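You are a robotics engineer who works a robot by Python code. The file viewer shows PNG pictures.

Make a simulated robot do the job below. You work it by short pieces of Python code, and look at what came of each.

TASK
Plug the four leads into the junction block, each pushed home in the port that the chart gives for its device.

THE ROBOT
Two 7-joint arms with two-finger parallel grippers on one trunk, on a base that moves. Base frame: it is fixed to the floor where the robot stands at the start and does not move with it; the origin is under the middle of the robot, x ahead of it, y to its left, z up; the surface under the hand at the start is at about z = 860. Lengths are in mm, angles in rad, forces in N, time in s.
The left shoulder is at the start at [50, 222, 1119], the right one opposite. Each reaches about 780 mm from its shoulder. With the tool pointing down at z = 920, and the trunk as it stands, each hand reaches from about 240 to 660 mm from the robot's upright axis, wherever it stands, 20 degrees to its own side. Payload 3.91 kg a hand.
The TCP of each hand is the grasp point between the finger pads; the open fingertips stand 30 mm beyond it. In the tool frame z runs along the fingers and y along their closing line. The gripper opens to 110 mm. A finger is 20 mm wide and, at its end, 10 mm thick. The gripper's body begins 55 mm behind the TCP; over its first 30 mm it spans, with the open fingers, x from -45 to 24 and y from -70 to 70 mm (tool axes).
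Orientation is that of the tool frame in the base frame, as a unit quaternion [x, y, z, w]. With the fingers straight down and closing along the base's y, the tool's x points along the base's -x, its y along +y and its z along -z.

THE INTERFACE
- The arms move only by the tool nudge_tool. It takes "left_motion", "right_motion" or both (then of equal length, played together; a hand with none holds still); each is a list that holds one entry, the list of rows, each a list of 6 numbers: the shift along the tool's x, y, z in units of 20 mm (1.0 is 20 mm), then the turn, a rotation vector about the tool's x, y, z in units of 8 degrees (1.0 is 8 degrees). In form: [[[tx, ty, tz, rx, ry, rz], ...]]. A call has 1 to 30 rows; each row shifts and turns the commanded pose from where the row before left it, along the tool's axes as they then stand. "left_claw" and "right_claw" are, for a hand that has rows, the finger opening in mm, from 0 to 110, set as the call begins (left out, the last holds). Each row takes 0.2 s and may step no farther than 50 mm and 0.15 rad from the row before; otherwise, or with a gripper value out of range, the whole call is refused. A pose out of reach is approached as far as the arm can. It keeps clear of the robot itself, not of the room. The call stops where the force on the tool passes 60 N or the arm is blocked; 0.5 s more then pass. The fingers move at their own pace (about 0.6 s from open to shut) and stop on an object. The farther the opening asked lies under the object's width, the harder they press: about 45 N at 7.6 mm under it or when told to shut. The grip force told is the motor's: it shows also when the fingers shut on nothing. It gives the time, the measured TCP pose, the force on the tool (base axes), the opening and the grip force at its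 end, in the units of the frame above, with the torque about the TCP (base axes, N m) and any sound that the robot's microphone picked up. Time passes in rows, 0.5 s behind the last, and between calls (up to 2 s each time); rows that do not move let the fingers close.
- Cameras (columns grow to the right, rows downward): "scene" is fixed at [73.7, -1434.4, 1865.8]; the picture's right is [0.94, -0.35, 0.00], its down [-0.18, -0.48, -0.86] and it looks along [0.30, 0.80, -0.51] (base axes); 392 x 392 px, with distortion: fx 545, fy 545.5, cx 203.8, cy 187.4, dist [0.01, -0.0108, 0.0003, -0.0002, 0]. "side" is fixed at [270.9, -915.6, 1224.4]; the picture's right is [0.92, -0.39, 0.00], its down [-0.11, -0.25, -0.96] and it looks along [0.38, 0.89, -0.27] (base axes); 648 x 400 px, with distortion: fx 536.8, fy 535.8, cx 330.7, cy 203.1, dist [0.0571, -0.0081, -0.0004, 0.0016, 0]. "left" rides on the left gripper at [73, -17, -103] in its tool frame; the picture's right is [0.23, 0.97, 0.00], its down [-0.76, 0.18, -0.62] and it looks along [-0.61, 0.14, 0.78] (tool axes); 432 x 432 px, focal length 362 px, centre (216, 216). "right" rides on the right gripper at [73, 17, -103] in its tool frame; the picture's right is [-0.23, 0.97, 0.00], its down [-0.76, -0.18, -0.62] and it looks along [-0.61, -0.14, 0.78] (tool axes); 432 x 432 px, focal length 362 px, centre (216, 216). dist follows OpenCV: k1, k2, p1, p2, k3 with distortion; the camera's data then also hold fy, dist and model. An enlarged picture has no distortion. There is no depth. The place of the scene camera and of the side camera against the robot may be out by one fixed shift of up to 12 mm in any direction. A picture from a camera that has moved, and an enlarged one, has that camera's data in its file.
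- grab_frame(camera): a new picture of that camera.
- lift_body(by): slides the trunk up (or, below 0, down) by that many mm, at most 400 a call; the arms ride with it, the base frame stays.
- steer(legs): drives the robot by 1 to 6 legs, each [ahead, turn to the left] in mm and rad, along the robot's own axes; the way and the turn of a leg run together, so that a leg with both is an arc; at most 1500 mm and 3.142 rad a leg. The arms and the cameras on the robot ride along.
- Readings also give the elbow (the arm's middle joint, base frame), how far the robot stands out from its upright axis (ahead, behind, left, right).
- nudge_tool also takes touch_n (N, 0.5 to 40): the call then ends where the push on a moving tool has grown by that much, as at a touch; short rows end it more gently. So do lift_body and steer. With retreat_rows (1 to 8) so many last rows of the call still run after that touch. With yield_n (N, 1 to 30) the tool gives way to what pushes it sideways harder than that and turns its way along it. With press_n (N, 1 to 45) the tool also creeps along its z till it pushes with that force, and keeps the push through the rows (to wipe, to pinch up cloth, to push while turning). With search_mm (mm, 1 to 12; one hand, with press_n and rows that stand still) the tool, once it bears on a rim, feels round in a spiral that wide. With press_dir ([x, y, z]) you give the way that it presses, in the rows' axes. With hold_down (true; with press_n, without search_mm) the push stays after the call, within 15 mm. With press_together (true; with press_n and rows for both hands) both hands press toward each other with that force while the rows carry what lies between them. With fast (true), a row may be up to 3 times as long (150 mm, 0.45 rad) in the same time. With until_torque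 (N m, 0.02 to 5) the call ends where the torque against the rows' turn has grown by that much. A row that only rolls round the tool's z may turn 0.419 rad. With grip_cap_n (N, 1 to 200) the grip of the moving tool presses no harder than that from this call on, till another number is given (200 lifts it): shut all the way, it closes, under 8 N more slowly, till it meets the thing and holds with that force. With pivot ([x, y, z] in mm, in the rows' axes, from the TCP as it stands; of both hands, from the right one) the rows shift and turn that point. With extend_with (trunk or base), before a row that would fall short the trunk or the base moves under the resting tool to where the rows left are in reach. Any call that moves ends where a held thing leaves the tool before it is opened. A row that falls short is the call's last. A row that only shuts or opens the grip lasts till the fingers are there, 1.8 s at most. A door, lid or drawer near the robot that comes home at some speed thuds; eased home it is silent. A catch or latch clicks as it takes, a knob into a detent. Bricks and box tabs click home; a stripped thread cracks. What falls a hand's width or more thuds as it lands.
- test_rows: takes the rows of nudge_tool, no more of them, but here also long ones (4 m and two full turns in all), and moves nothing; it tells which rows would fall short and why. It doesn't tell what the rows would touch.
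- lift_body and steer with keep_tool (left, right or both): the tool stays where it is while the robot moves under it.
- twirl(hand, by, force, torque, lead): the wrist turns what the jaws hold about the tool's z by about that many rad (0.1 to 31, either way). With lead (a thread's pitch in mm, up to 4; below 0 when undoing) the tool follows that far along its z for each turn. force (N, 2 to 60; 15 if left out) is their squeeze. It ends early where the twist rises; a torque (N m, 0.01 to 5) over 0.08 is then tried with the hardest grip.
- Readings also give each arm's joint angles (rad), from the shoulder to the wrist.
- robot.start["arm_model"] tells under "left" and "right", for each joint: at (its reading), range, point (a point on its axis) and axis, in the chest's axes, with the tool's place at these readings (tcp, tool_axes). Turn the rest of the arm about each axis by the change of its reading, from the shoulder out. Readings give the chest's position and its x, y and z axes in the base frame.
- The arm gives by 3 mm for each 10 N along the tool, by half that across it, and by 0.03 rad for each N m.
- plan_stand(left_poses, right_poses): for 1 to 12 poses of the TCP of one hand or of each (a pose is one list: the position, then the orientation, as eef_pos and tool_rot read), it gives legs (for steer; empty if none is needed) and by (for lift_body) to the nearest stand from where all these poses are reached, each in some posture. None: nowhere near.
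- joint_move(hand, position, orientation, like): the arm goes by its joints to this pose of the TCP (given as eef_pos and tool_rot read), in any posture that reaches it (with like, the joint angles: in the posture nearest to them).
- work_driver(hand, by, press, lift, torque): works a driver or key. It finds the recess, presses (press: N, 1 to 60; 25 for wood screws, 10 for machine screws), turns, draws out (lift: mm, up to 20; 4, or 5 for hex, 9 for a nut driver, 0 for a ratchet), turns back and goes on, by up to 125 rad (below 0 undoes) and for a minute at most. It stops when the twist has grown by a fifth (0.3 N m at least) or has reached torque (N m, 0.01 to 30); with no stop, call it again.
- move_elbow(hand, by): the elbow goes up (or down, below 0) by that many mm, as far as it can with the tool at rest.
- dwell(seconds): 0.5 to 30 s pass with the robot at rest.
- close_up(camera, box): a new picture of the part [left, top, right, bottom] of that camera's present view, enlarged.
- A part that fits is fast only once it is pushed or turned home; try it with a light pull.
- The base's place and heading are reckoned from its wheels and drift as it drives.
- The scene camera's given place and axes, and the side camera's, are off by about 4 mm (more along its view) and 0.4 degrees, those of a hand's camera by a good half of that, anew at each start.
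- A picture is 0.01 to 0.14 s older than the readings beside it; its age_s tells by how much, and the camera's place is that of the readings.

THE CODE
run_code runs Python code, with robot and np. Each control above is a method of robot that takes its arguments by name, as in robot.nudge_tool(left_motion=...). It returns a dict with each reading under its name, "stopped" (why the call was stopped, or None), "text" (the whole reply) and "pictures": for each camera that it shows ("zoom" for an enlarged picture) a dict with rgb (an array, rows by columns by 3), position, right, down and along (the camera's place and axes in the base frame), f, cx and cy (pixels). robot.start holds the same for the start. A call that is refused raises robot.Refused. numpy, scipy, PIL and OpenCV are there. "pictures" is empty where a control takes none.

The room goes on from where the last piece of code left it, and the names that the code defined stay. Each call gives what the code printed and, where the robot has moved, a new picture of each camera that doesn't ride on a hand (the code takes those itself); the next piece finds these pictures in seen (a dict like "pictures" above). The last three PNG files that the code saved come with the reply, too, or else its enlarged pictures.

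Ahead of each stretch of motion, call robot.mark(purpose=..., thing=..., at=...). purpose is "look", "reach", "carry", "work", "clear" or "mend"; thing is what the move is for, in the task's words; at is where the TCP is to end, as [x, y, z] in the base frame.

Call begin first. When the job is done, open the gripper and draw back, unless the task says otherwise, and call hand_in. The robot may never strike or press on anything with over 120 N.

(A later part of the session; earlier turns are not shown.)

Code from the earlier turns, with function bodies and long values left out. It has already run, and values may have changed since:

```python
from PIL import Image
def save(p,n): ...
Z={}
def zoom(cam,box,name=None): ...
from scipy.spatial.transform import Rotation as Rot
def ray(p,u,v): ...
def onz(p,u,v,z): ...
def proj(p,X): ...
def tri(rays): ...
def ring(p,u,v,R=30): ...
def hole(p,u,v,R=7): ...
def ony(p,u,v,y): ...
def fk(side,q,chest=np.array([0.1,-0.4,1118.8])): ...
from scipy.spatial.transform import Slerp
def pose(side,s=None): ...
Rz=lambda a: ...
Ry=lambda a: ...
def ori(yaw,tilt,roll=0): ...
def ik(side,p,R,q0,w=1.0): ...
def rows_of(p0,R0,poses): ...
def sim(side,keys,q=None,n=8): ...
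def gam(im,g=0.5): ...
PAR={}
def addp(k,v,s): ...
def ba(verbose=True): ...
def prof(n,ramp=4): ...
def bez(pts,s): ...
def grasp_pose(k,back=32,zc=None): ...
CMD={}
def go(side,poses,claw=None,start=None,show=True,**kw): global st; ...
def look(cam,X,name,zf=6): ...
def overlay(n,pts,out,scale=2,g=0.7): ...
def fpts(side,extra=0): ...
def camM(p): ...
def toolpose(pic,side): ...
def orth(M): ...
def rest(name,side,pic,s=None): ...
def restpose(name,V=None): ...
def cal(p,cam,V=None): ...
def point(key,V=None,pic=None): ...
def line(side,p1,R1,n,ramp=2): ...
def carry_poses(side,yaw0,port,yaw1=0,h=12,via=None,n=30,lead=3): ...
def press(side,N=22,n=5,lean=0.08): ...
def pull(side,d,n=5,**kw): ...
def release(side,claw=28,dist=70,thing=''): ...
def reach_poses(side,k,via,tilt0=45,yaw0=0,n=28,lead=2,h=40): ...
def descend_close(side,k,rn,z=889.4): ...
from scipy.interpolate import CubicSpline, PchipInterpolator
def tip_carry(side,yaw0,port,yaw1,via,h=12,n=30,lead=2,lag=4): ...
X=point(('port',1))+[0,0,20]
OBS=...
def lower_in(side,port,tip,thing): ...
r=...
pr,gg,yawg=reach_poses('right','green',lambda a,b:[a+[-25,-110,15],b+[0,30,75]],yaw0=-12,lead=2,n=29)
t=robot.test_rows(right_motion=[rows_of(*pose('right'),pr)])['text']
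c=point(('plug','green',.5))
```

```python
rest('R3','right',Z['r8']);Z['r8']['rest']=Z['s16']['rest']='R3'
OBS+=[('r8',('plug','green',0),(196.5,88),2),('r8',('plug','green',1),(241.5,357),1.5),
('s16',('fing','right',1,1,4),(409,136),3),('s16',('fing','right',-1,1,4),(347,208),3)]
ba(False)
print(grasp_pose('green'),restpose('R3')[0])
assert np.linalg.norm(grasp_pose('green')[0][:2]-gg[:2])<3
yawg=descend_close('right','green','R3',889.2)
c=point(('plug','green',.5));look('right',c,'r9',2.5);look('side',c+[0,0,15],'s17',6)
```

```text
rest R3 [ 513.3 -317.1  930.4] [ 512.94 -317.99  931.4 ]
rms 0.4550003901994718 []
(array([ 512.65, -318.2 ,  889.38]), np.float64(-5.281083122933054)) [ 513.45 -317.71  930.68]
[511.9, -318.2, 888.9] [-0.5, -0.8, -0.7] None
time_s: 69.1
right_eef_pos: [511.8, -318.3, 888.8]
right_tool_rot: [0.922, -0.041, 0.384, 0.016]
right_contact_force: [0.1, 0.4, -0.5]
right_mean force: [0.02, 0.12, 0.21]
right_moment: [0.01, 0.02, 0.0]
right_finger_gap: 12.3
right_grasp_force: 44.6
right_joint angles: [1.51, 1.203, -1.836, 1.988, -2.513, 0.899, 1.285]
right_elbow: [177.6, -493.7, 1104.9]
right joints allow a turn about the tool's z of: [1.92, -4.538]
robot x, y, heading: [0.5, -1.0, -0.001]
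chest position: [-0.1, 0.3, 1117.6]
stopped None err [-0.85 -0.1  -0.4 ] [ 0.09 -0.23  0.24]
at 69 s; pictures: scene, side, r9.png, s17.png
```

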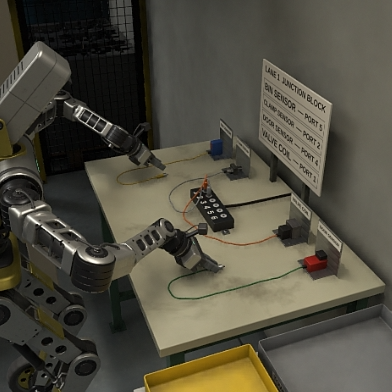

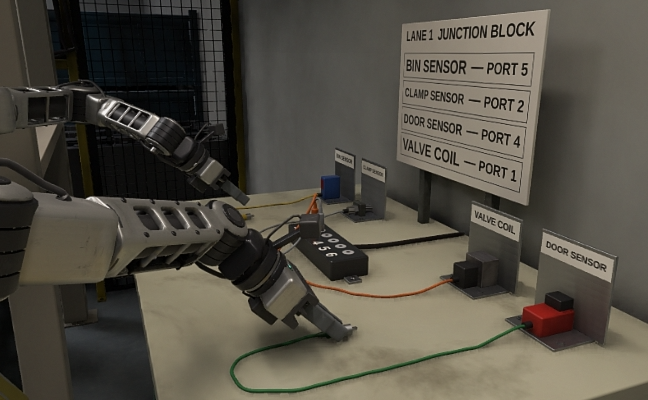

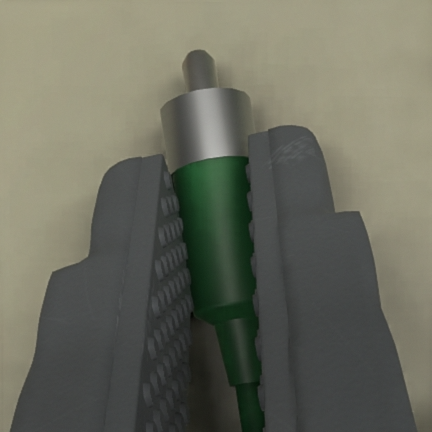

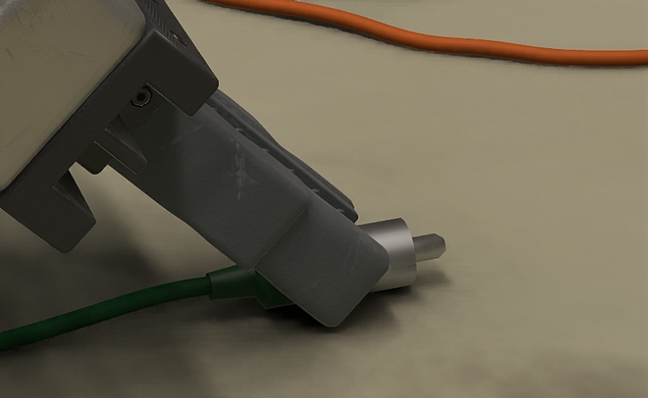

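```python
TIP=np.array([18.8,0.3,47.5])
poses=tip_carry('right',yawg,4,-8,[(557,-316,905),(545,-230,950),(548,-110,960),(590,-62,955),(630,-59.5,935)],lead=1,lag=4)
rows=rows_of(*CMD['right'],poses);print(np.linalg.norm(np.array(rows)[:,3:],axis=1).max()*np.radians(8))
t=robot.test_rows(right_motion=[rows])['text'];print(t);assert t.startswith('every row')
robot.mark(purpose='carry',thing='plug of the door sensor lead (green) to port 4',at=poses[-1][0].tolist())
r=go('right',poses)
X=point(('port',4))+[0,0,20]
look('side',X+[0,0,8],'s18',6);look('right',X,'r10',2.5);look('scene',X+[-40,-60,0],'c1',3)
```

```text
0.13282984737830603
every row is in reach
time_s: 75.5
right_eef_pos: [616.1, -55.8, 955.7]
right_tool_rot: [0.064, 0.921, -0.026, 0.384]
right_contact_force: [1.1, 0.3, -0.3]
right_moment: [0.01, 0.04, 0.0]
right_finger_gap: 12.6
right_grasp_force: 44.2
right_joint angles: [1.885, 0.188, -2.133, 1.419, -2.042, 1.012, -1.511]
right_elbow: [332.7, -262.9, 1198.4]
right joints allow a turn about the tool's z of: [5.061, -1.571]
robot x, y, heading: [0.5, -1.0, -0.001]
chest position: [-0.1, 0.3, 1117.3]
stopped None err [-0.85  1.13 -0.22] [ 0.04 -0.27  0.08]
at 76 s; pictures: scene, side, s18.png, r10.png, c1.png
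```

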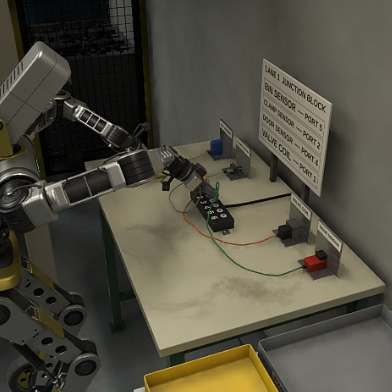

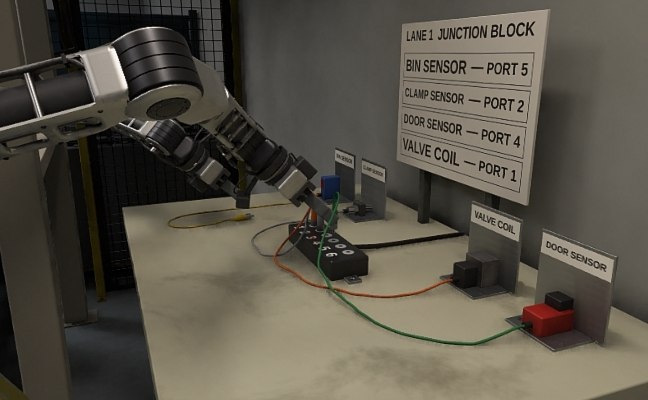

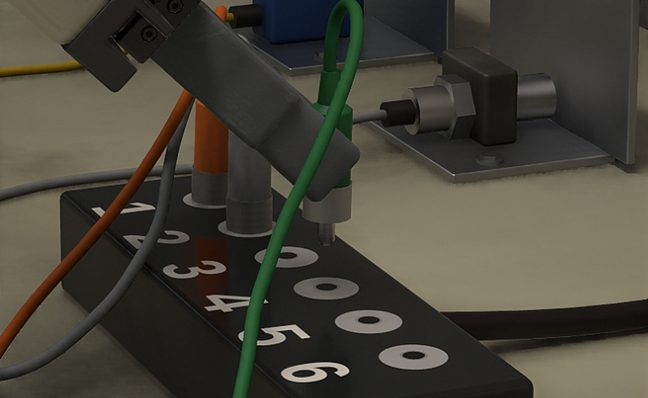

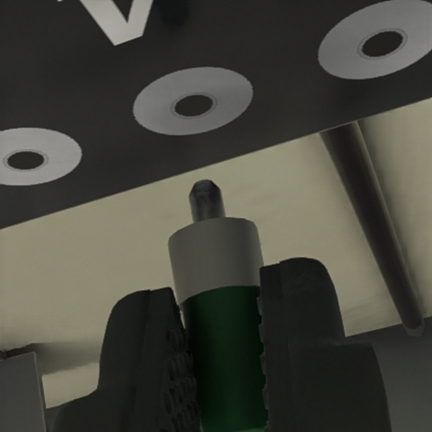

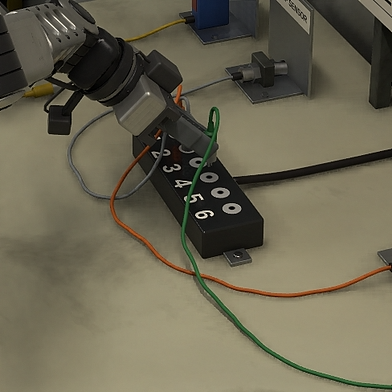

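```python
rest('R4','right',Z['r10']);Z['r10']['rest']=Z['s18']['rest']='R4'
addp('h_green',[18.5,0,47.6,np.pi/4,0],[2,.7,2,.1,.03])
OBS+=[('r10',('port',4),(193.5,105),1),('r10',('port',3),(383,43),1),('r10',('port',5),(25,160),1),('r10',('held','h_green',0),(204,182.5),2),
('s18',('held','h_green',0),(326.5,246.5),1.2),('s18',('held','h_green',56),(332,70),2.5),('s18',('port',4),hole(Z['s18'],326,287,5)[:2],.7)]
ba(False)
tip=point(('held','h_green',0),None,Z['r10']);tail=point(('held','h_green',56),None,Z['r10']);print(tip-point(('port',4)),tail-tip,PAR['h_green'][2])
assert np.linalg.norm((tip-point(('port',4)))[:2])<3
r=lower_in('right',4,tip,'push the door sensor plug home in port 4')
look('side',X,'s19',6);look('right',X,'r11',2.5)
```

```text
rest R4 [616.1 -55.8 955.7] [615.59 -57.81 957.3 ]
rms 0.4521519533508288 []
[-0.16 -0.49 13.55] [ 1.34 -0.36 55.98] [18.5  -0.01 47.2   0.76  0.  ]
time_s: 78.1
right_eef_pos: [616.7, -56.1, 938.2]
right_tool_rot: [0.064, 0.919, -0.025, 0.387]
right_contact_force: [-0.1, -0.1, 0.5]
right_moment: [-0.02, -0.03, 0.0]
right_finger_gap: 12.6
right_grasp_force: 44.9
right_joint angles: [1.85, 0.178, -2.149, 1.412, -2.091, 1.0, -1.468]
right_elbow: [336.0, -258.7, 1190.3]
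right joints allow a turn about the tool's z of: [5.061, -1.571]
robot x, y, heading: [0.5, -1.0, -0.001]
chest position: [-0.1, 0.3, 1117.2]
stopped in row 9 (right hand): the force on the tool changed by as much as was asked; the commanded pose now lies on the row's line, as far along as the tool got
stopped stopped in row 9 (right hand): the force on the tool changed by as much as was asked; the commanded pose now lies on the row's line, as far along as the tool got err [-0.41  0.34  5.34] [ 0.11 -0.68  0.12]
pin depth 3.94623731547631
at 78 s; pictures: scene, side, s19.png, r11.png
```

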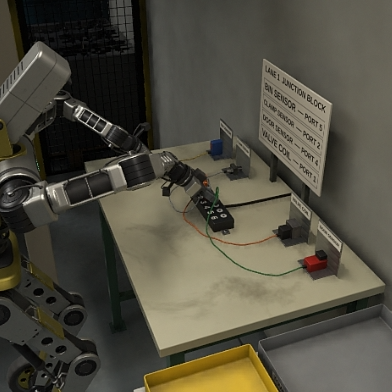

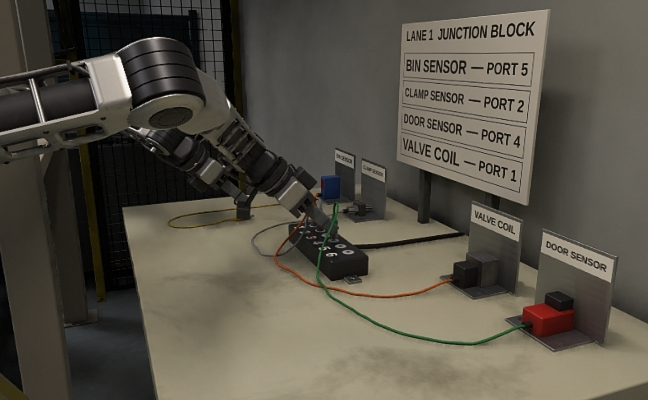

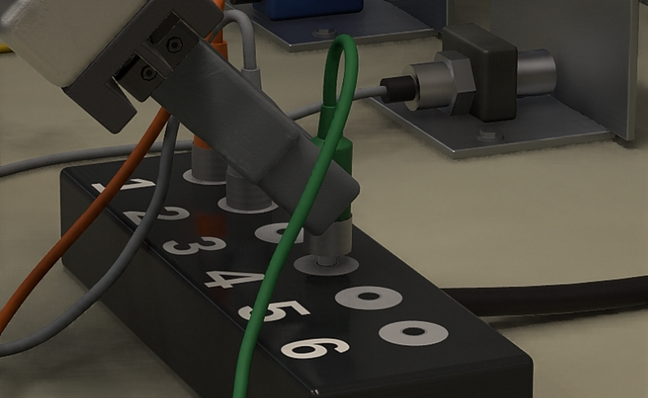

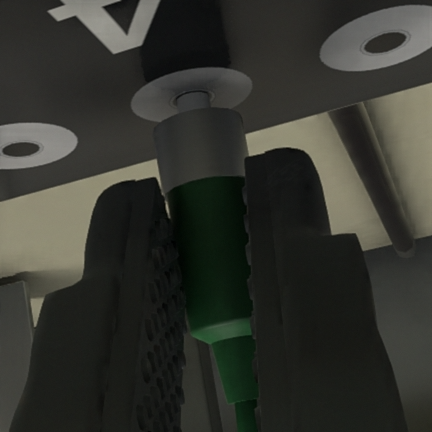

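```python
r=press('right',lean=0.0,n=6)
look('right',X,'r12',2.5)
if 'snap' in r['text']:
    robot.mark(purpose='work',thing='light pull on the door sensor plug in port 4',at=(pose('right')[0]+[0,0,1]).tolist())
    r=pull('right',[-.5,.3,14.3],n=7)
look('side',X,'s20',6);look('right',X,'r13',2.5)
```

```text
time_s: 79.5
right_eef_pos: [614.2, -56.1, 932.9]
right_tool_rot: [0.066, 0.916, -0.027, 0.396]
right_contact_force: [-4.2, -1.7, 21.4]
right_mean force: [-2.47, -1.19, 13.12]
right_moment: [-0.1, -0.31, -0.07]
right_finger_gap: 12.6
right_grasp_force: 45.1
right_joint angles: [1.833, 0.171, -2.157, 1.408, -2.126, 1.0, -1.438]
right_elbow: [339.2, -254.7, 1184.0]
right joints allow a turn about the tool's z of: [5.061, -1.745]
robot x, y, heading: [0.5, -1.0, -0.001]
chest position: [-2.6, 0.5, 1119.3]
heard: snap
stopped None err [-2.5  0.  -5.3] [-0.2  -1.07 -0.3 ]
time_s: 81.4
right_eef_pos: [616.4, -56.4, 933.1]
right_tool_rot: [0.062, 0.921, -0.025, 0.384]
right_contact_force: [3.1, 0.0, -1.6]
right_mean force: [3.04, -0.57, -1.26]
right_moment: [0.04, -0.17, -0.03]
right_finger_gap: 12.6
right_grasp_force: 45.2
right_joint angles: [1.84, 0.178, -2.149, 1.407, -2.093, 0.997, -1.475]
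right_elbow: [337.5, -256.5, 1184.5]
right joints allow a turn about the tool's z of: [5.061, -1.571]
robot x, y, heading: [0.5, -1.0, -0.001]
chest position: [0.2, 1.6, 1119.1]
stopped None err [  2.7  -0.6 -14.1] [0.13 1.48 0.51]
at 81 s; pictures: scene, side, r12.png, s20.png, r13.png
```

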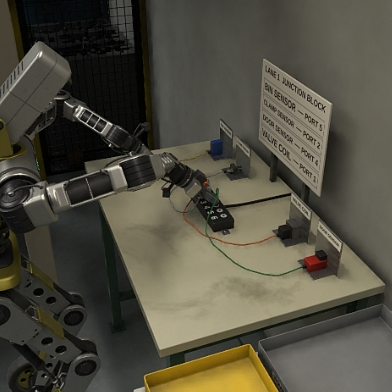

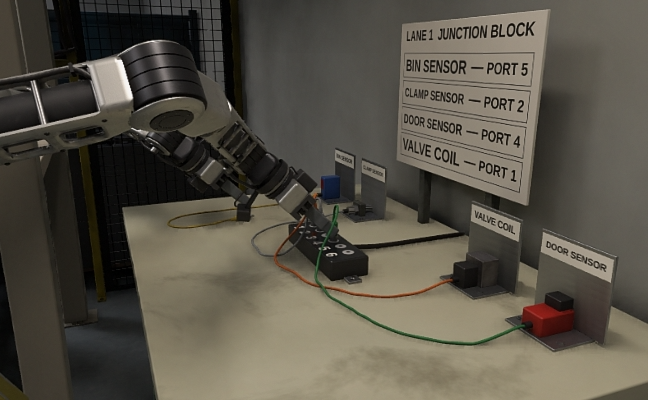

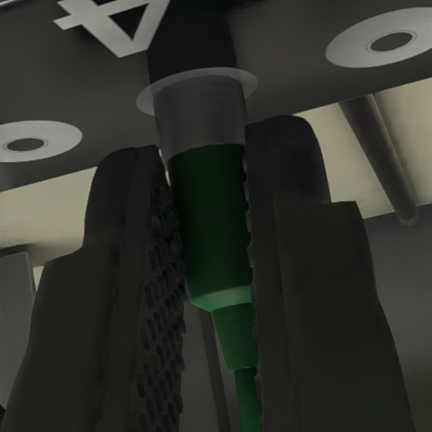

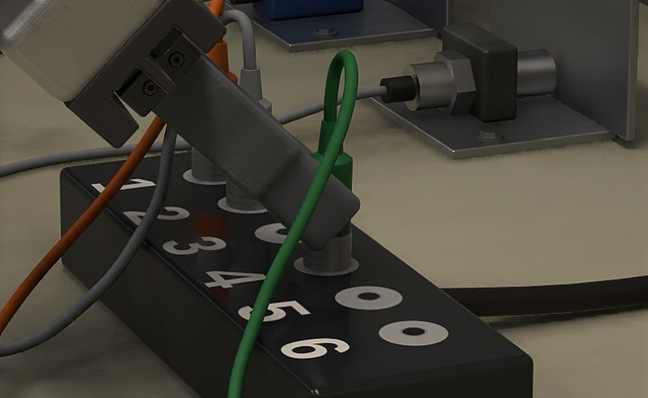

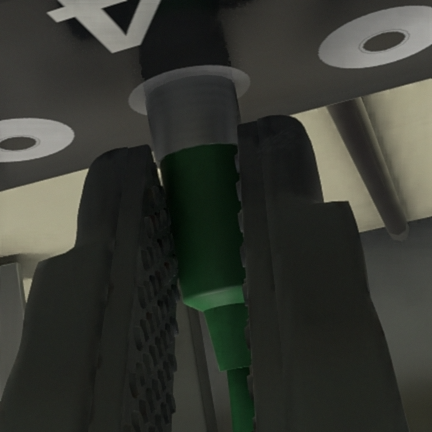

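```python
r=pull('right',[.7,-.1,1.3],n=1)
if r['right_mean force'][2]<-2:
    r=release('right',claw=22,dist=85,thing='plug of the door sensor lead in port 4')
    look('side',X+[-10,-30,10],'s21',5);look('scene',X+[-10,-30,10],'c2',5)
    f=robot.grab_frame(camera='right')['pictures']['right'];Z['r14']=f;Image.fromarray(gam(f['rgb'],.6)[::-1,::-1]).resize((864,864)).save('o.png')
```

```text
time_s: 82.1
right_eef_pos: [616.6, -56.4, 933.2]
right_tool_rot: [0.062, 0.922, -0.026, 0.382]
right_contact_force: [0.4, 0.2, -3.8]
right_mean force: [0.82, 0.06, -2.92]
right_moment: [0.02, 0.02, -0.01]
right_finger_gap: 12.6
right_grasp_force: 45.4
right_joint angles: [1.84, 0.178, -2.147, 1.403, -2.084, 0.995, -1.485]
right_elbow: [337.5, -256.5, 1184.5]
right joints allow a turn about the tool's z of: [5.061, -1.571]
robot x, y, heading: [0.5, -1.0, -0.001]
chest position: [0.3, 1.6, 1119.1]
stopped None err [-0.5  0.1 -1.2] [-0.09  0.26 -0.04]
time_s: 84.9
right_eef_pos: [555.9, -47.3, 995.2]
right_tool_rot: [0.065, 0.922, -0.026, 0.382]
right_contact_force: [0.1, 0.3, 0.1]
right_moment: [-0.02, -0.01, 0.0]
right_finger_gap: 22.5
right_grasp_force: 0.0
right_joint angles: [2.011, 0.241, -2.077, 1.681, -2.016, 1.159, -1.398]
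right_elbow: [317.9, -276.3, 1232.2]
right joints allow a turn about the tool's z of: [5.061, -1.745]
robot x, y, heading: [0.5, -1.0, -0.001]
chest position: [-0.2, 1.6, 1119.2]
stopped None err [-1.13  1.    1.91] [ 0.13 -0.01 -0.32]
at 85 s; pictures: scene, side, s21.png, c2.png, o.png
```

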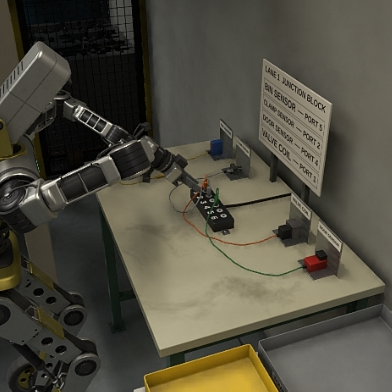

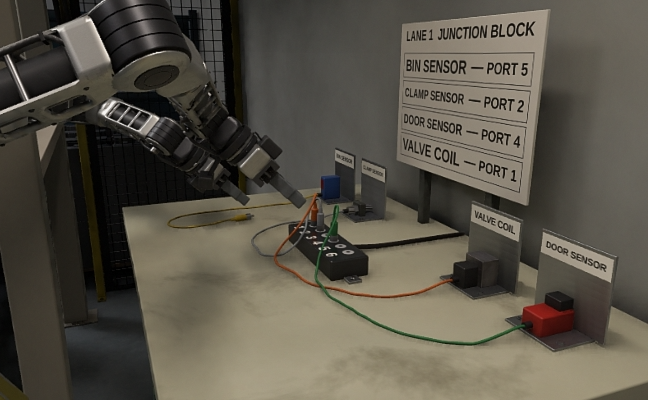

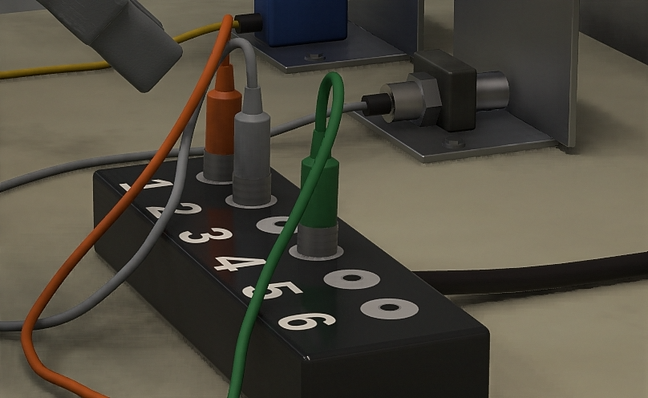

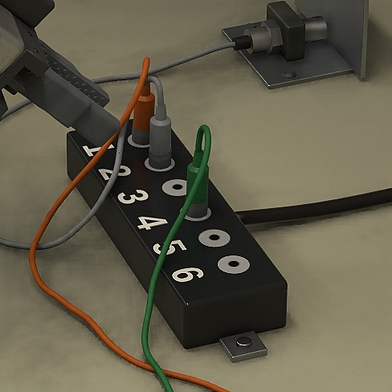

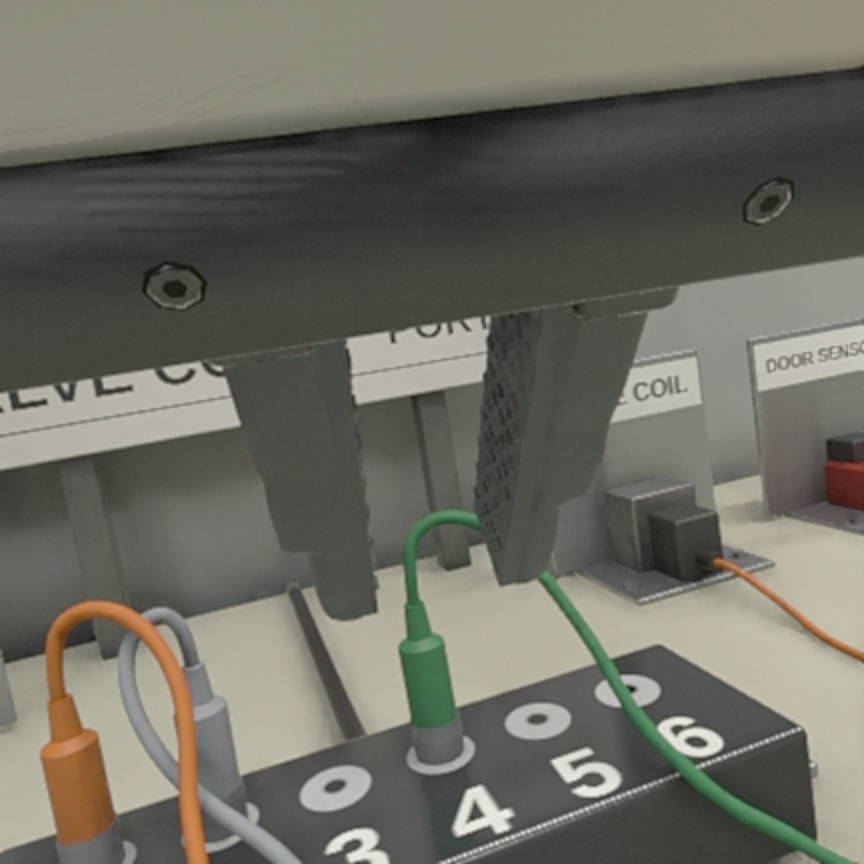

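```python
def curve3d(picA,ptsA,picB,ptsB):
    B=np.array(ptsB,float);d=np.r_[0,np.cumsum(np.linalg.norm(np.diff(B,axis=0),axis=1))];Bs=CubicSpline(d,B)(np.linspace(0,d[-1],300))
    rb=[ray(picB,*b) for b in Bs];j0=0
    for a in ptsA:
        ra=ray(picA,*a);res=[tri([ra,x]) for x in rb];e=np.array([x[1][0] for x in res])
        c=[j for j in range(1,299) if e[j]<=e[j-1] and e[j]<=e[j+1] and e[j]<2.5]
        print(a,[np.round(res[j][0]).tolist() for j in c])
fl=lambda pts:[(432-u/2,432-v/2) for u,v in pts]
curve3d(cal(Z['s21'],'side'),[(322,100),(332,75),(339,95),(330,140),(310,187),(285,235),(262,285),(243,340),(234,395)],cal(Z['r14'],'right'),fl([(415,603),(411,550),(425,525),(455,517),(480,522),(515,545),(545,578),(580,625),(620,690),(670,755),(730,805),(800,843),(835,862)]))
```

```text
(322, 100) [[639.0, -60.0, 954.0], [628.0, -84.0, 962.0]]
(332, 75) [[639.0, -69.0, 966.0]]
(339, 95) [[644.0, -62.0, 956.0], [635.0, -83.0, 963.0]]
(330, 140) [[627.0, -94.0, 950.0]]
(310, 187) [[617.0, -99.0, 936.0]]
(285, 235) [[606.0, -103.0, 921.0]]
(262, 285) [[596.0, -108.0, 906.0]]
(243, 340) [[584.0, -118.0, 891.0]]
(234, 395) [[575.0, -134.0, 879.0]]
at 85 s; pictures: none, as the robot has not moved
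```

```python
p0,R0_=pose('right');p1=np.array([420,-320,1120.]);sl=Slerp([0,1],Rot.from_matrix([R0_,ori(10,35,0)]))
pr=[(bez([p0,p0+[-50,-20,50],p1],s),sl(min(s,1)).as_matrix()) for s in prof(14,3)]
t=robot.test_rows(right_motion=[rows_of(p0,R0_,pr)])['text'];print(t);assert t.startswith('every row')
robot.mark(purpose='clear',thing='right hand away from the junction block',at=p1.tolist())
go('right',pr)
look('left',point(('plug','yel',.5)),'l11',2.6)
rest('L5','left',Z['l11']);Z['l11']['rest']='L5'
overlay('l11',[point(('plug','yel',0)),point(('plug','yel',1))],'o1.png')
```

```text
every row is in reach
time_s: 88.1
right_eef_pos: [420.8, -320.0, 1117.5]
right_tool_rot: [-0.084, 0.949, 0.025, 0.302]
right_contact_force: [0.5, -0.2, 0.7]
right_moment: [0.0, -0.04, -0.03]
right_finger_gap: 22.5
right_grasp_force: 0.1
right_joint angles: [2.489, 1.377, -1.991, 2.101, -1.503, 1.374, -2.588]
right_elbow: [102.6, -513.0, 1173.8]
right joints allow a turn about the tool's z of: [5.585, -0.349]
robot x, y, heading: [0.5, -1.0, -0.001]
chest position: [-0.1, 1.6, 1119.3]
stopped None err [ 0.8  0.  -2.5] [-0.14 -0.32  0.06]
rest L5 [523.  232.8 929.8] [524.59 233.01 929.54]
at 88 s; pictures: scene, side, l11.png, o1.png
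```

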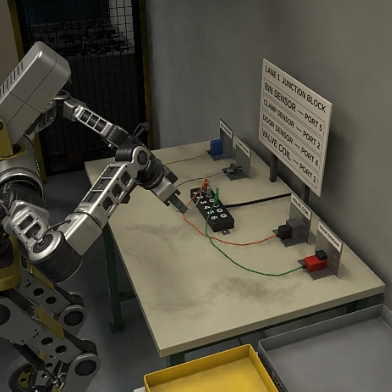

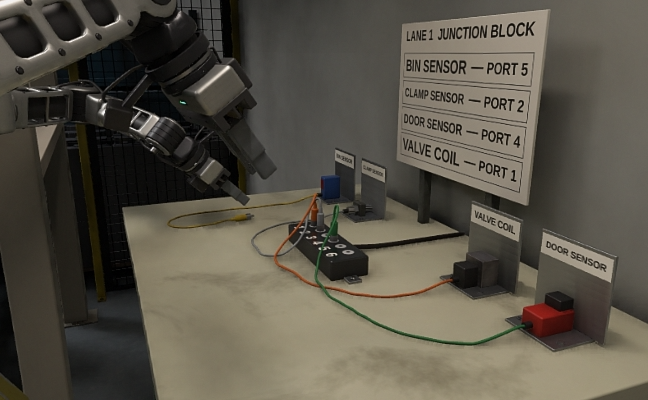

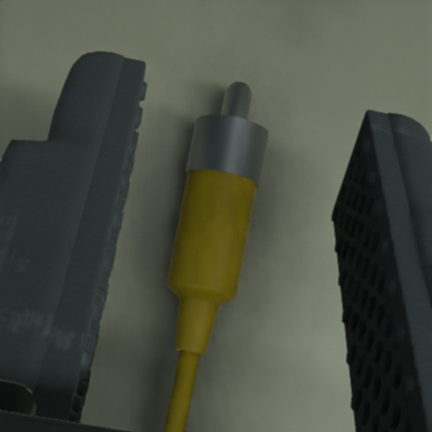

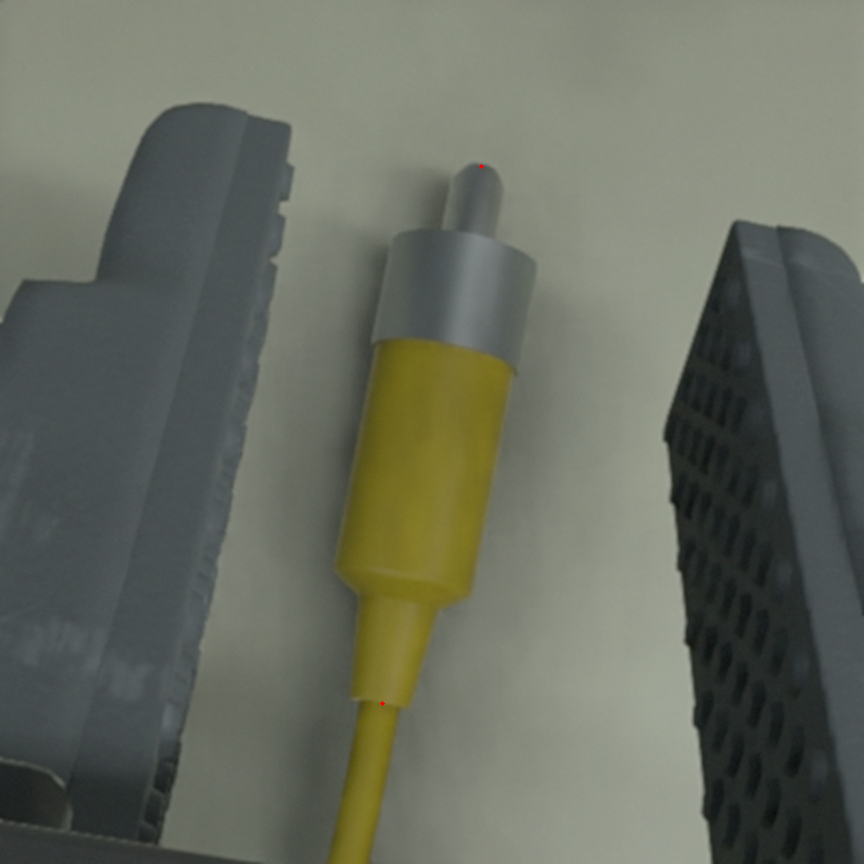

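```python
robot.mark(purpose='reach',thing='plug of the bin sensor lead (yellow)',at=grasp_pose('yel')[0].tolist())
yawy=descend_close('left','yel','L5',889.3)
c=point(('plug','yel',.5));look('left',c,'l12',2.5);look('side',c+[0,0,15],'s22',6)
TIP=np.array([18.0,-0.3,47.2])
if CMD['left']:
    poses=tip_carry('left',yawy,5,8,[(567,232,905),(560,130,950),(562,-10,962),(580,-95,958),(635,-118,950),(648,-112,915)],lead=1,lag=6)
    rows=rows_of(*CMD['left'],poses);print(np.linalg.norm(np.array(rows)[:,3:],axis=1).max()*np.radians(8))
    print(robot.test_rows(left_motion=[rows])['text'])
```

```text
[522.7, 231.9, 889.4] [0.3, 0.3, -0.8] None
time_s: 91.0
left_eef_pos: [521.6, 232.1, 890.2]
left_tool_rot: [0.922, 0.048, 0.383, -0.02]
left_contact_force: [-0.8, -0.3, 0.8]
left_mean force: [-0.41, 0.02, 0.02]
left_moment: [-0.02, -0.03, 0.0]
left_finger_gap: 12.1
left_grasp_force: 45.4
left_joint angles: [1.457, 0.955, -1.765, 1.997, -2.56, 1.129, 1.456]
left_elbow: [239.8, 452.5, 1090.6]
left joints allow a turn about the tool's z of: [4.887, -2.269]
robot x, y, heading: [0.5, -1.0, -0.001]
chest position: [-0.1, 1.6, 1119.3]
stopped None err [-1.3  -0.37  0.9 ] [ 0.02 -0.12 -0.1 ]
0.1456890499638468
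every row is in reach
at 91 s; pictures: scene, side, l12.png, s22.png
```

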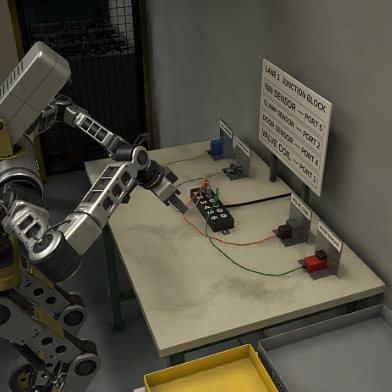

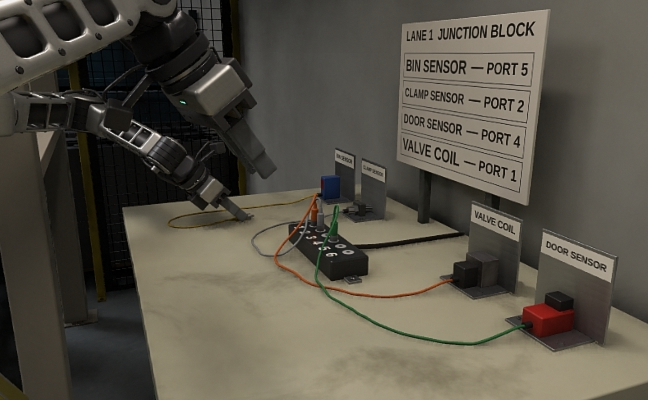

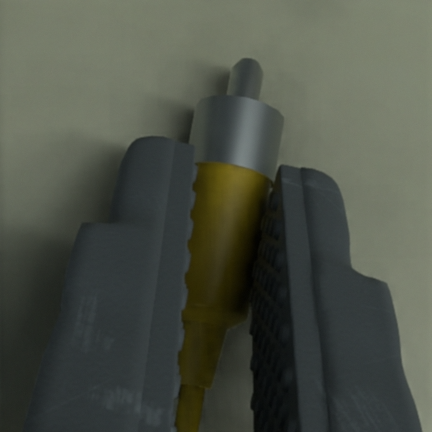

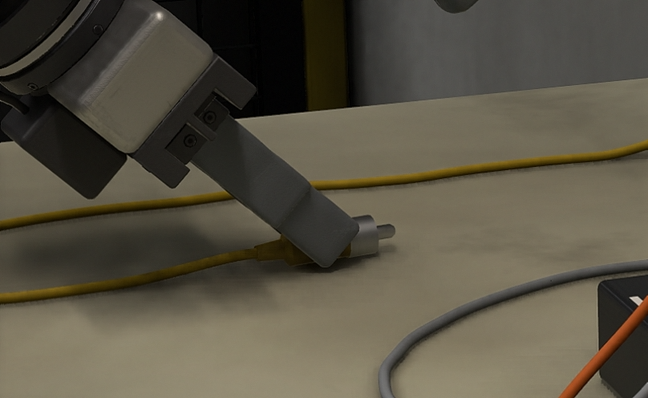

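```python
def tip_path(side,W,oris):
    p0,R0=CMD[side];W=np.array([p0+R0@TIP]+list(W),float)
    d=np.r_[0,np.cumsum(np.linalg.norm(np.diff(W,axis=0),axis=1)**.75)];cs=PchipInterpolator(d/d[-1],W)
    return [(cs(s)-R@TIP,R) for s,R in zip(prof(len(oris),3),oris)]
a=np.r_[0,prof(27,3)]
poses=tip_path('left',[(567,232,905),(558,130,948),(558,-10,956),(572,-85,952),(600,-115,948)],[ori(yawy+(8-yawy)*x,45,-180*(1-x)) for x in a])
t=robot.test_rows(left_motion=[rows_of(*CMD['left'],poses)])['text'];print(t);assert t.startswith('every row')
robot.mark(purpose='carry',thing='plug of the bin sensor lead (yellow) to port 5',at=(point(('port',5))+[0,0,12]-ori(8,45,0)@TIP).tolist())
r=go('left',poses)
X=point(('port',5))+[0,0,20]
look('side',X+[-10,100,10],'s23',3)
f=robot.grab_frame(camera='left')['pictures']['left'];Image.fromarray(gam(f['rgb'],.6)[::-1,::-1]).resize((864,864)).save('o.png')
```

```text
every row is in reach
time_s: 97.0
left_eef_pos: [577.9, -116.5, 992.7]
left_tool_rot: [-0.063, 0.921, 0.023, 0.383]
left_contact_force: [0.8, -0.9, 1.2]
left_moment: [-0.02, -0.02, 0.0]
left_finger_gap: 12.1
left_grasp_force: 45.2
left_joint angles: [1.855, -0.297, -1.99, 1.004, -1.878, 1.206, -1.567]
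left_elbow: [320.3, 118.7, 1191.3]
left joints allow a turn about the tool's z of: [1.396, -4.887]
robot x, y, heading: [0.5, -1.0, -0.001]
chest position: [-0.1, 1.7, 1119.5]
stopped None err [-1.61  1.08 -1.4 ] [-0.32 -0.18 -0.31]
at 97 s; pictures: scene, side, s23.png, o.png
```

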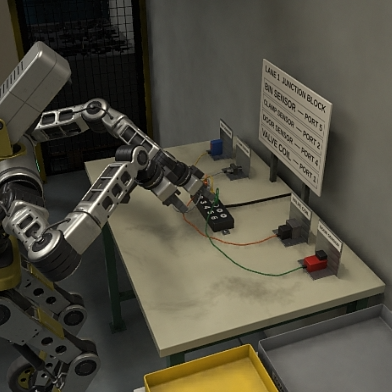

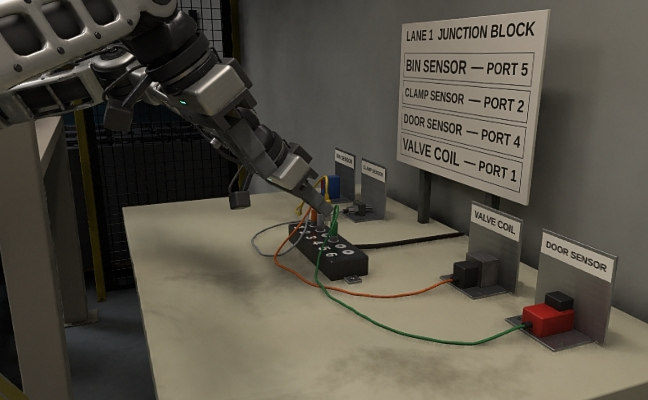

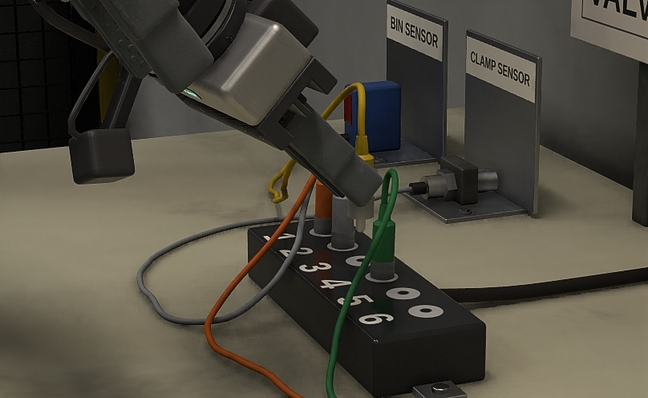

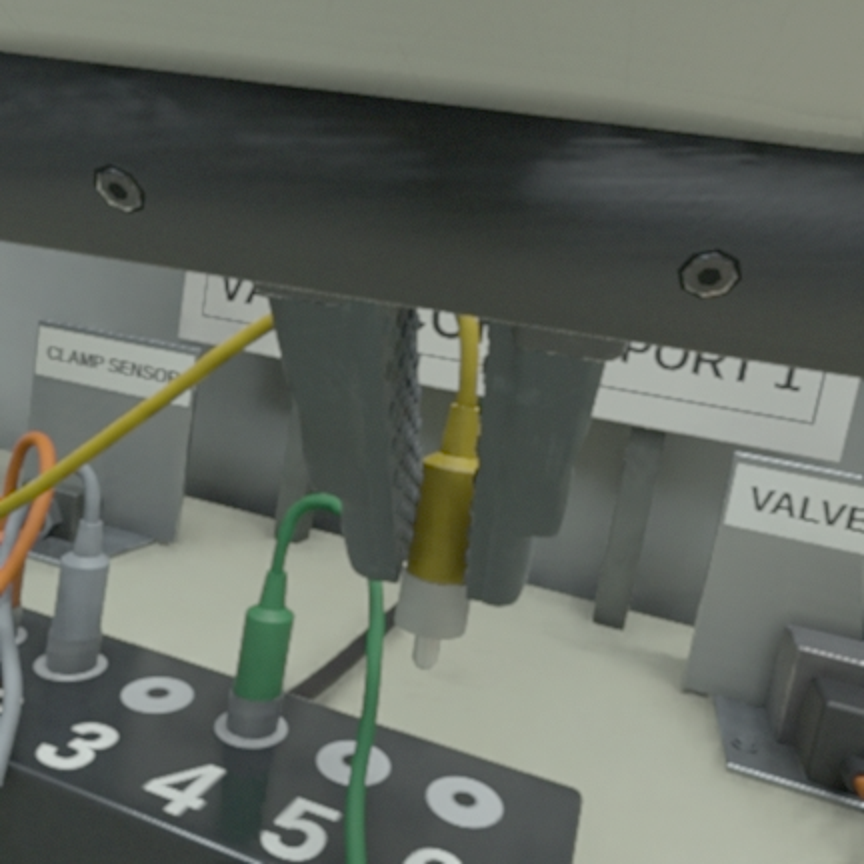

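```python
poses=tip_path('left',[(632,-119,938),(648,-115,917),point(('port',5))+[1,-.7,13]],[ori(8,45,0)]*14)
t=robot.test_rows(left_motion=[rows_of(*CMD['left'],poses+[(poses[-1][0]-[0,0,35],poses[-1][1])])])['text'];print(t);assert t.startswith('every row')
r=go('left',poses)
look('side',X+[0,0,10],'s24',6);look('left',X,'l13',2.5)
f=robot.grab_frame(camera='left')['pictures']['left'];Image.fromarray(gam(f['rgb'],.6)[::-1,::-1]).resize((864,864)).save('o.png')
```

```text
every row is in reach
time_s: 100.2
left_eef_pos: [617.1, -93.9, 955.5]
left_tool_rot: [-0.064, 0.922, 0.026, 0.38]
left_contact_force: [-0.2, 0.0, -0.4]
left_moment: [0.0, -0.01, 0.03]
left_finger_gap: 12.1
left_grasp_force: 45.7
left_joint angles: [1.709, -0.276, -1.972, 0.853, -1.981, 1.141, -1.67]
left_elbow: [328.8, 123.1, 1147.6]
left joints allow a turn about the tool's z of: [1.396, -4.887]
robot x, y, heading: [0.5, -1.0, -0.001]
chest position: [-0.1, 1.5, 1119.5]
stopped None err [-0.35  0.76 -0.52] [-0.07  0.2  -0.07]
at 100 s; pictures: scene, side, s24.png, l13.png, o.png
```

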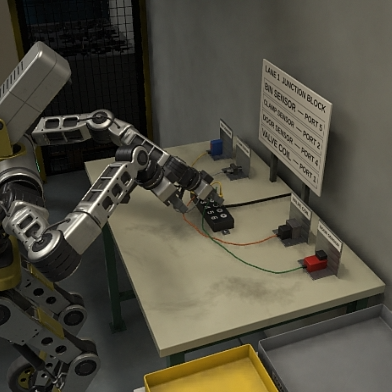

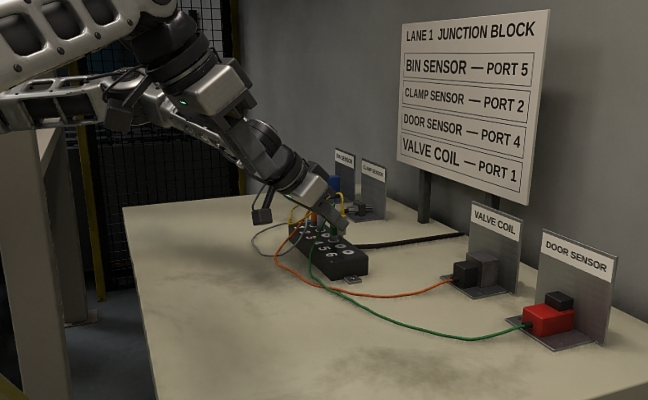

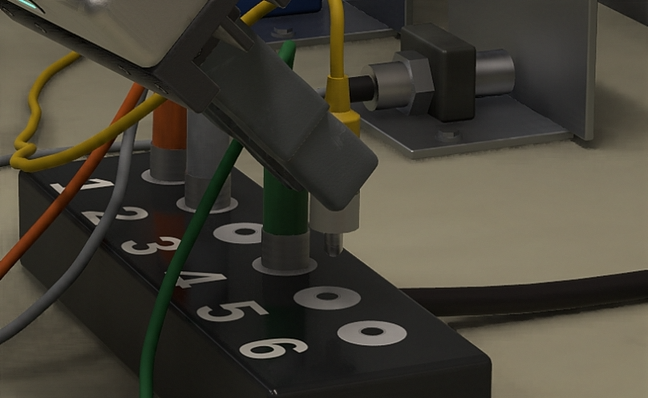

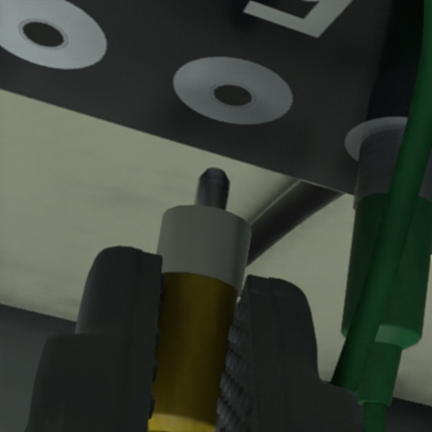

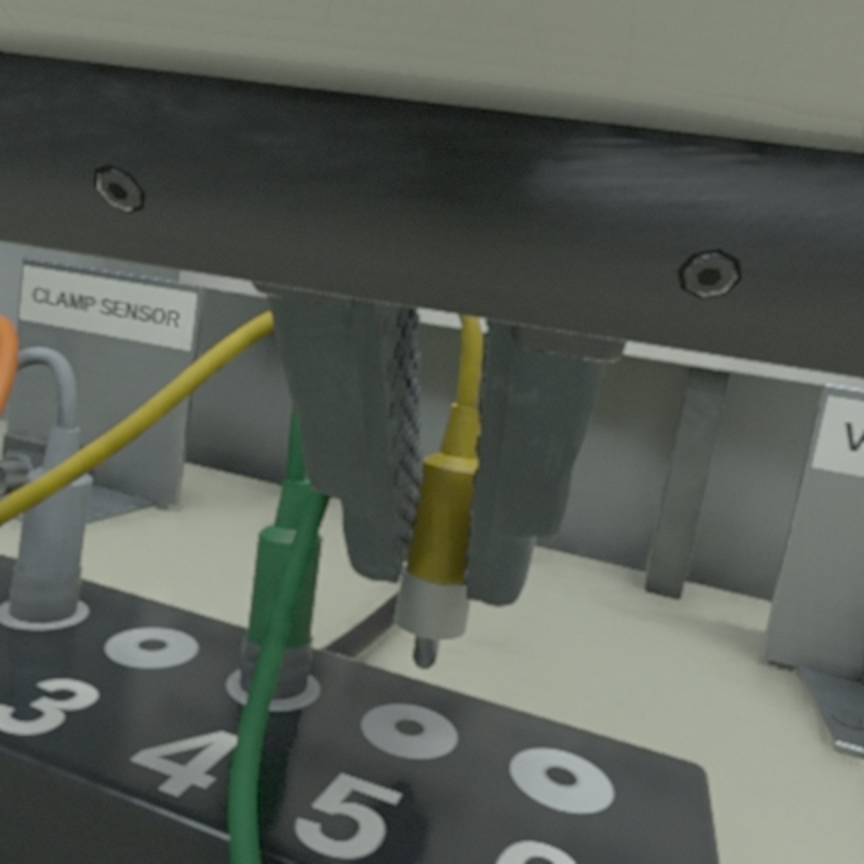

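```python
rest('L6','left',Z['l13']);Z['l13']['rest']=Z['s24']['rest']='L6'
addp('h_yel',[18,0,47.2,np.pi/4,0],[2,.7,2,.1,.03])
OBS+=[('l13',('port',5),(233,94.5),1),('l13',('port',6),(43,33.5),1),('l13',('held','h_yel',0),(214.5,170.5),2),
('s24',('held','h_yel',0),(334,257),1.2),('s24',('held','h_yel',56),(338,77),1.5),('s24',('port',5),hole(Z['s24'],327,296,5)[:2],.7)]
ba(False)
tip=point(('held','h_yel',0),None,Z['l13']);tail=point(('held','h_yel',56),None,Z['l13']);print(tip-point(('port',5)),tail-tip,PAR['h_yel'][2])
assert np.linalg.norm((tip-point(('port',5)))[:2])<3.5
r=lower_in('left',5,tip,'push the bin sensor plug home in port 5')
look('side',X,'s25',6);look('left',X,'l14',2.5)
```

```text
rest L6 [617.1 -93.9 955.5] [617.7  -95.22 955.02]
rms 0.4546161520637283 []
[ 2.03 -0.37 12.52] [ 0.48 -0.66 55.99] [18.22 -0.35 47.94  0.78  0.01]
time_s: 102.7
left_eef_pos: [615.1, -94.1, 937.4]
left_tool_rot: [-0.064, 0.92, 0.027, 0.385]
left_contact_force: [0.1, 0.1, 1.2]
left_moment: [0.02, -0.01, -0.05]
left_finger_gap: 12.2
left_grasp_force: 45.4
left_joint angles: [1.681, -0.279, -1.998, 0.864, -2.011, 1.126, -1.628]
left_elbow: [329.7, 119.9, 1142.2]
left joints allow a turn about the tool's z of: [1.396, -4.887]
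robot x, y, heading: [0.5, -1.0, -0.001]
chest position: [-0.2, 1.6, 1119.4]
stopped in row 9 (left hand): the force on the tool changed by as much as was asked; the commanded pose now lies on the row's line, as far along as the tool got
stopped stopped in row 9 (left hand): the force on the tool changed by as much as was asked; the commanded pose now lies on the row's line, as far along as the tool got err [-0.32  0.18  3.4 ] [ 0.08 -0.41 -0.03]
pin depth 5.575054640524854
at 103 s; pictures: scene, side, s25.png, l14.png
```

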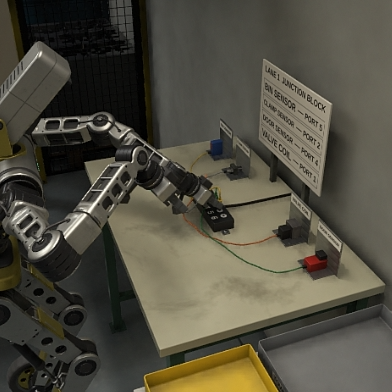

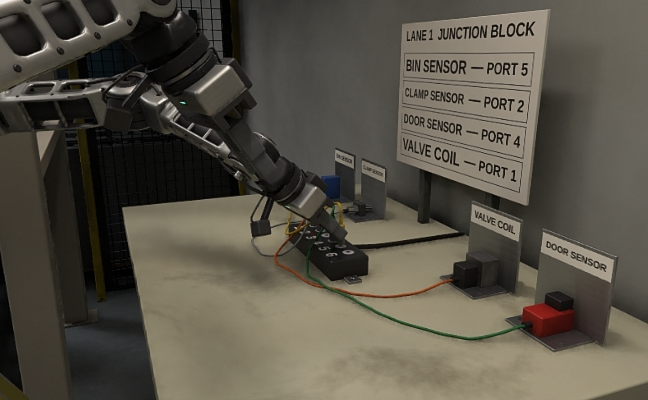

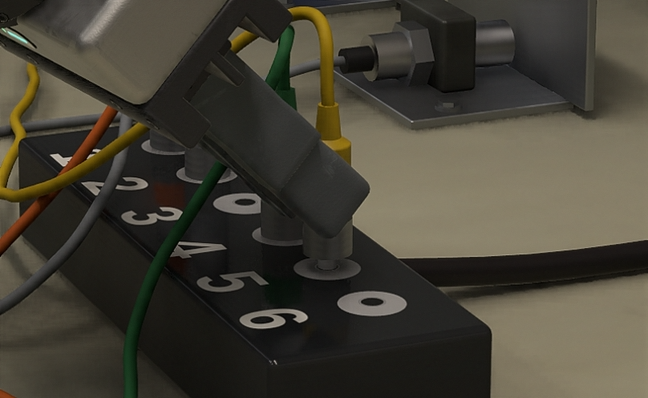

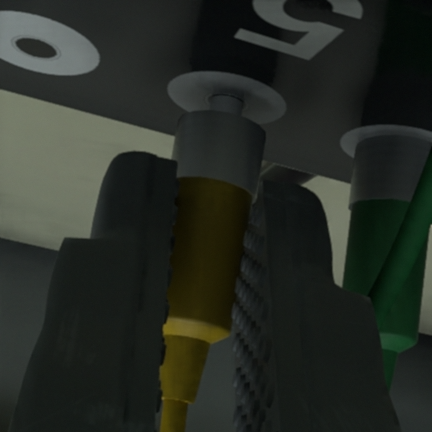

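```python
r=press('left',lean=0.0,n=6)
look('left',X,'l15',2.5)
if 'snap' in r['text']:
    robot.mark(purpose='work',thing='light pull on the bin sensor plug in port 5',at=(pose('left')[0]+[0,0,1]).tolist())
    r=pull('left',[0,-.3,16.0],n=7)
look('side',X,'s26',6);look('left',X,'l16',2.5)
```

```text
time_s: 104.2
left_eef_pos: [614.2, -95.1, 931.6]
left_tool_rot: [-0.065, 0.916, 0.03, 0.394]
left_contact_force: [-3.0, 3.7, 19.8]
left_mean force: [-1.58, 1.64, 12.56]
left_moment: [0.13, -0.37, 0.03]
left_finger_gap: 12.0
left_grasp_force: 45.4
left_joint angles: [1.662, -0.293, -2.016, 0.85, -2.037, 1.117, -1.607]
left_elbow: [329.2, 122.6, 1133.1]
left joints allow a turn about the tool's z of: [1.396, -4.887]
robot x, y, heading: [0.5, -1.0, -0.001]
chest position: [-1.3, 0.2, 1119.2]
heard: snap
stopped None err [-0.9 -1.  -5.8] [ 0.35 -1.11  0.24]
time_s: 106.0
left_eef_pos: [615.8, -95.1, 932.8]
left_tool_rot: [-0.065, 0.923, 0.028, 0.377]
left_contact_force: [1.4, 1.5, -10.0]
left_mean force: [1.58, 1.3, -7.66]
left_moment: [0.05, 0.13, 0.04]
left_finger_gap: 12.0
left_grasp_force: 44.9
left_joint angles: [1.667, -0.288, -1.998, 0.84, -2.0, 1.122, -1.644]
left_elbow: [330.3, 123.4, 1137.1]
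left joints allow a turn about the tool's z of: [1.396, -4.887]
robot x, y, heading: [0.5, -1.0, -0.001]
chest position: [1.4, 0.1, 1118.7]
stopped None err [  1.6   0.3 -14.8] [-0.36  2.09 -0.08]
at 106 s; pictures: scene, side, l15.png, s26.png, l16.png
```

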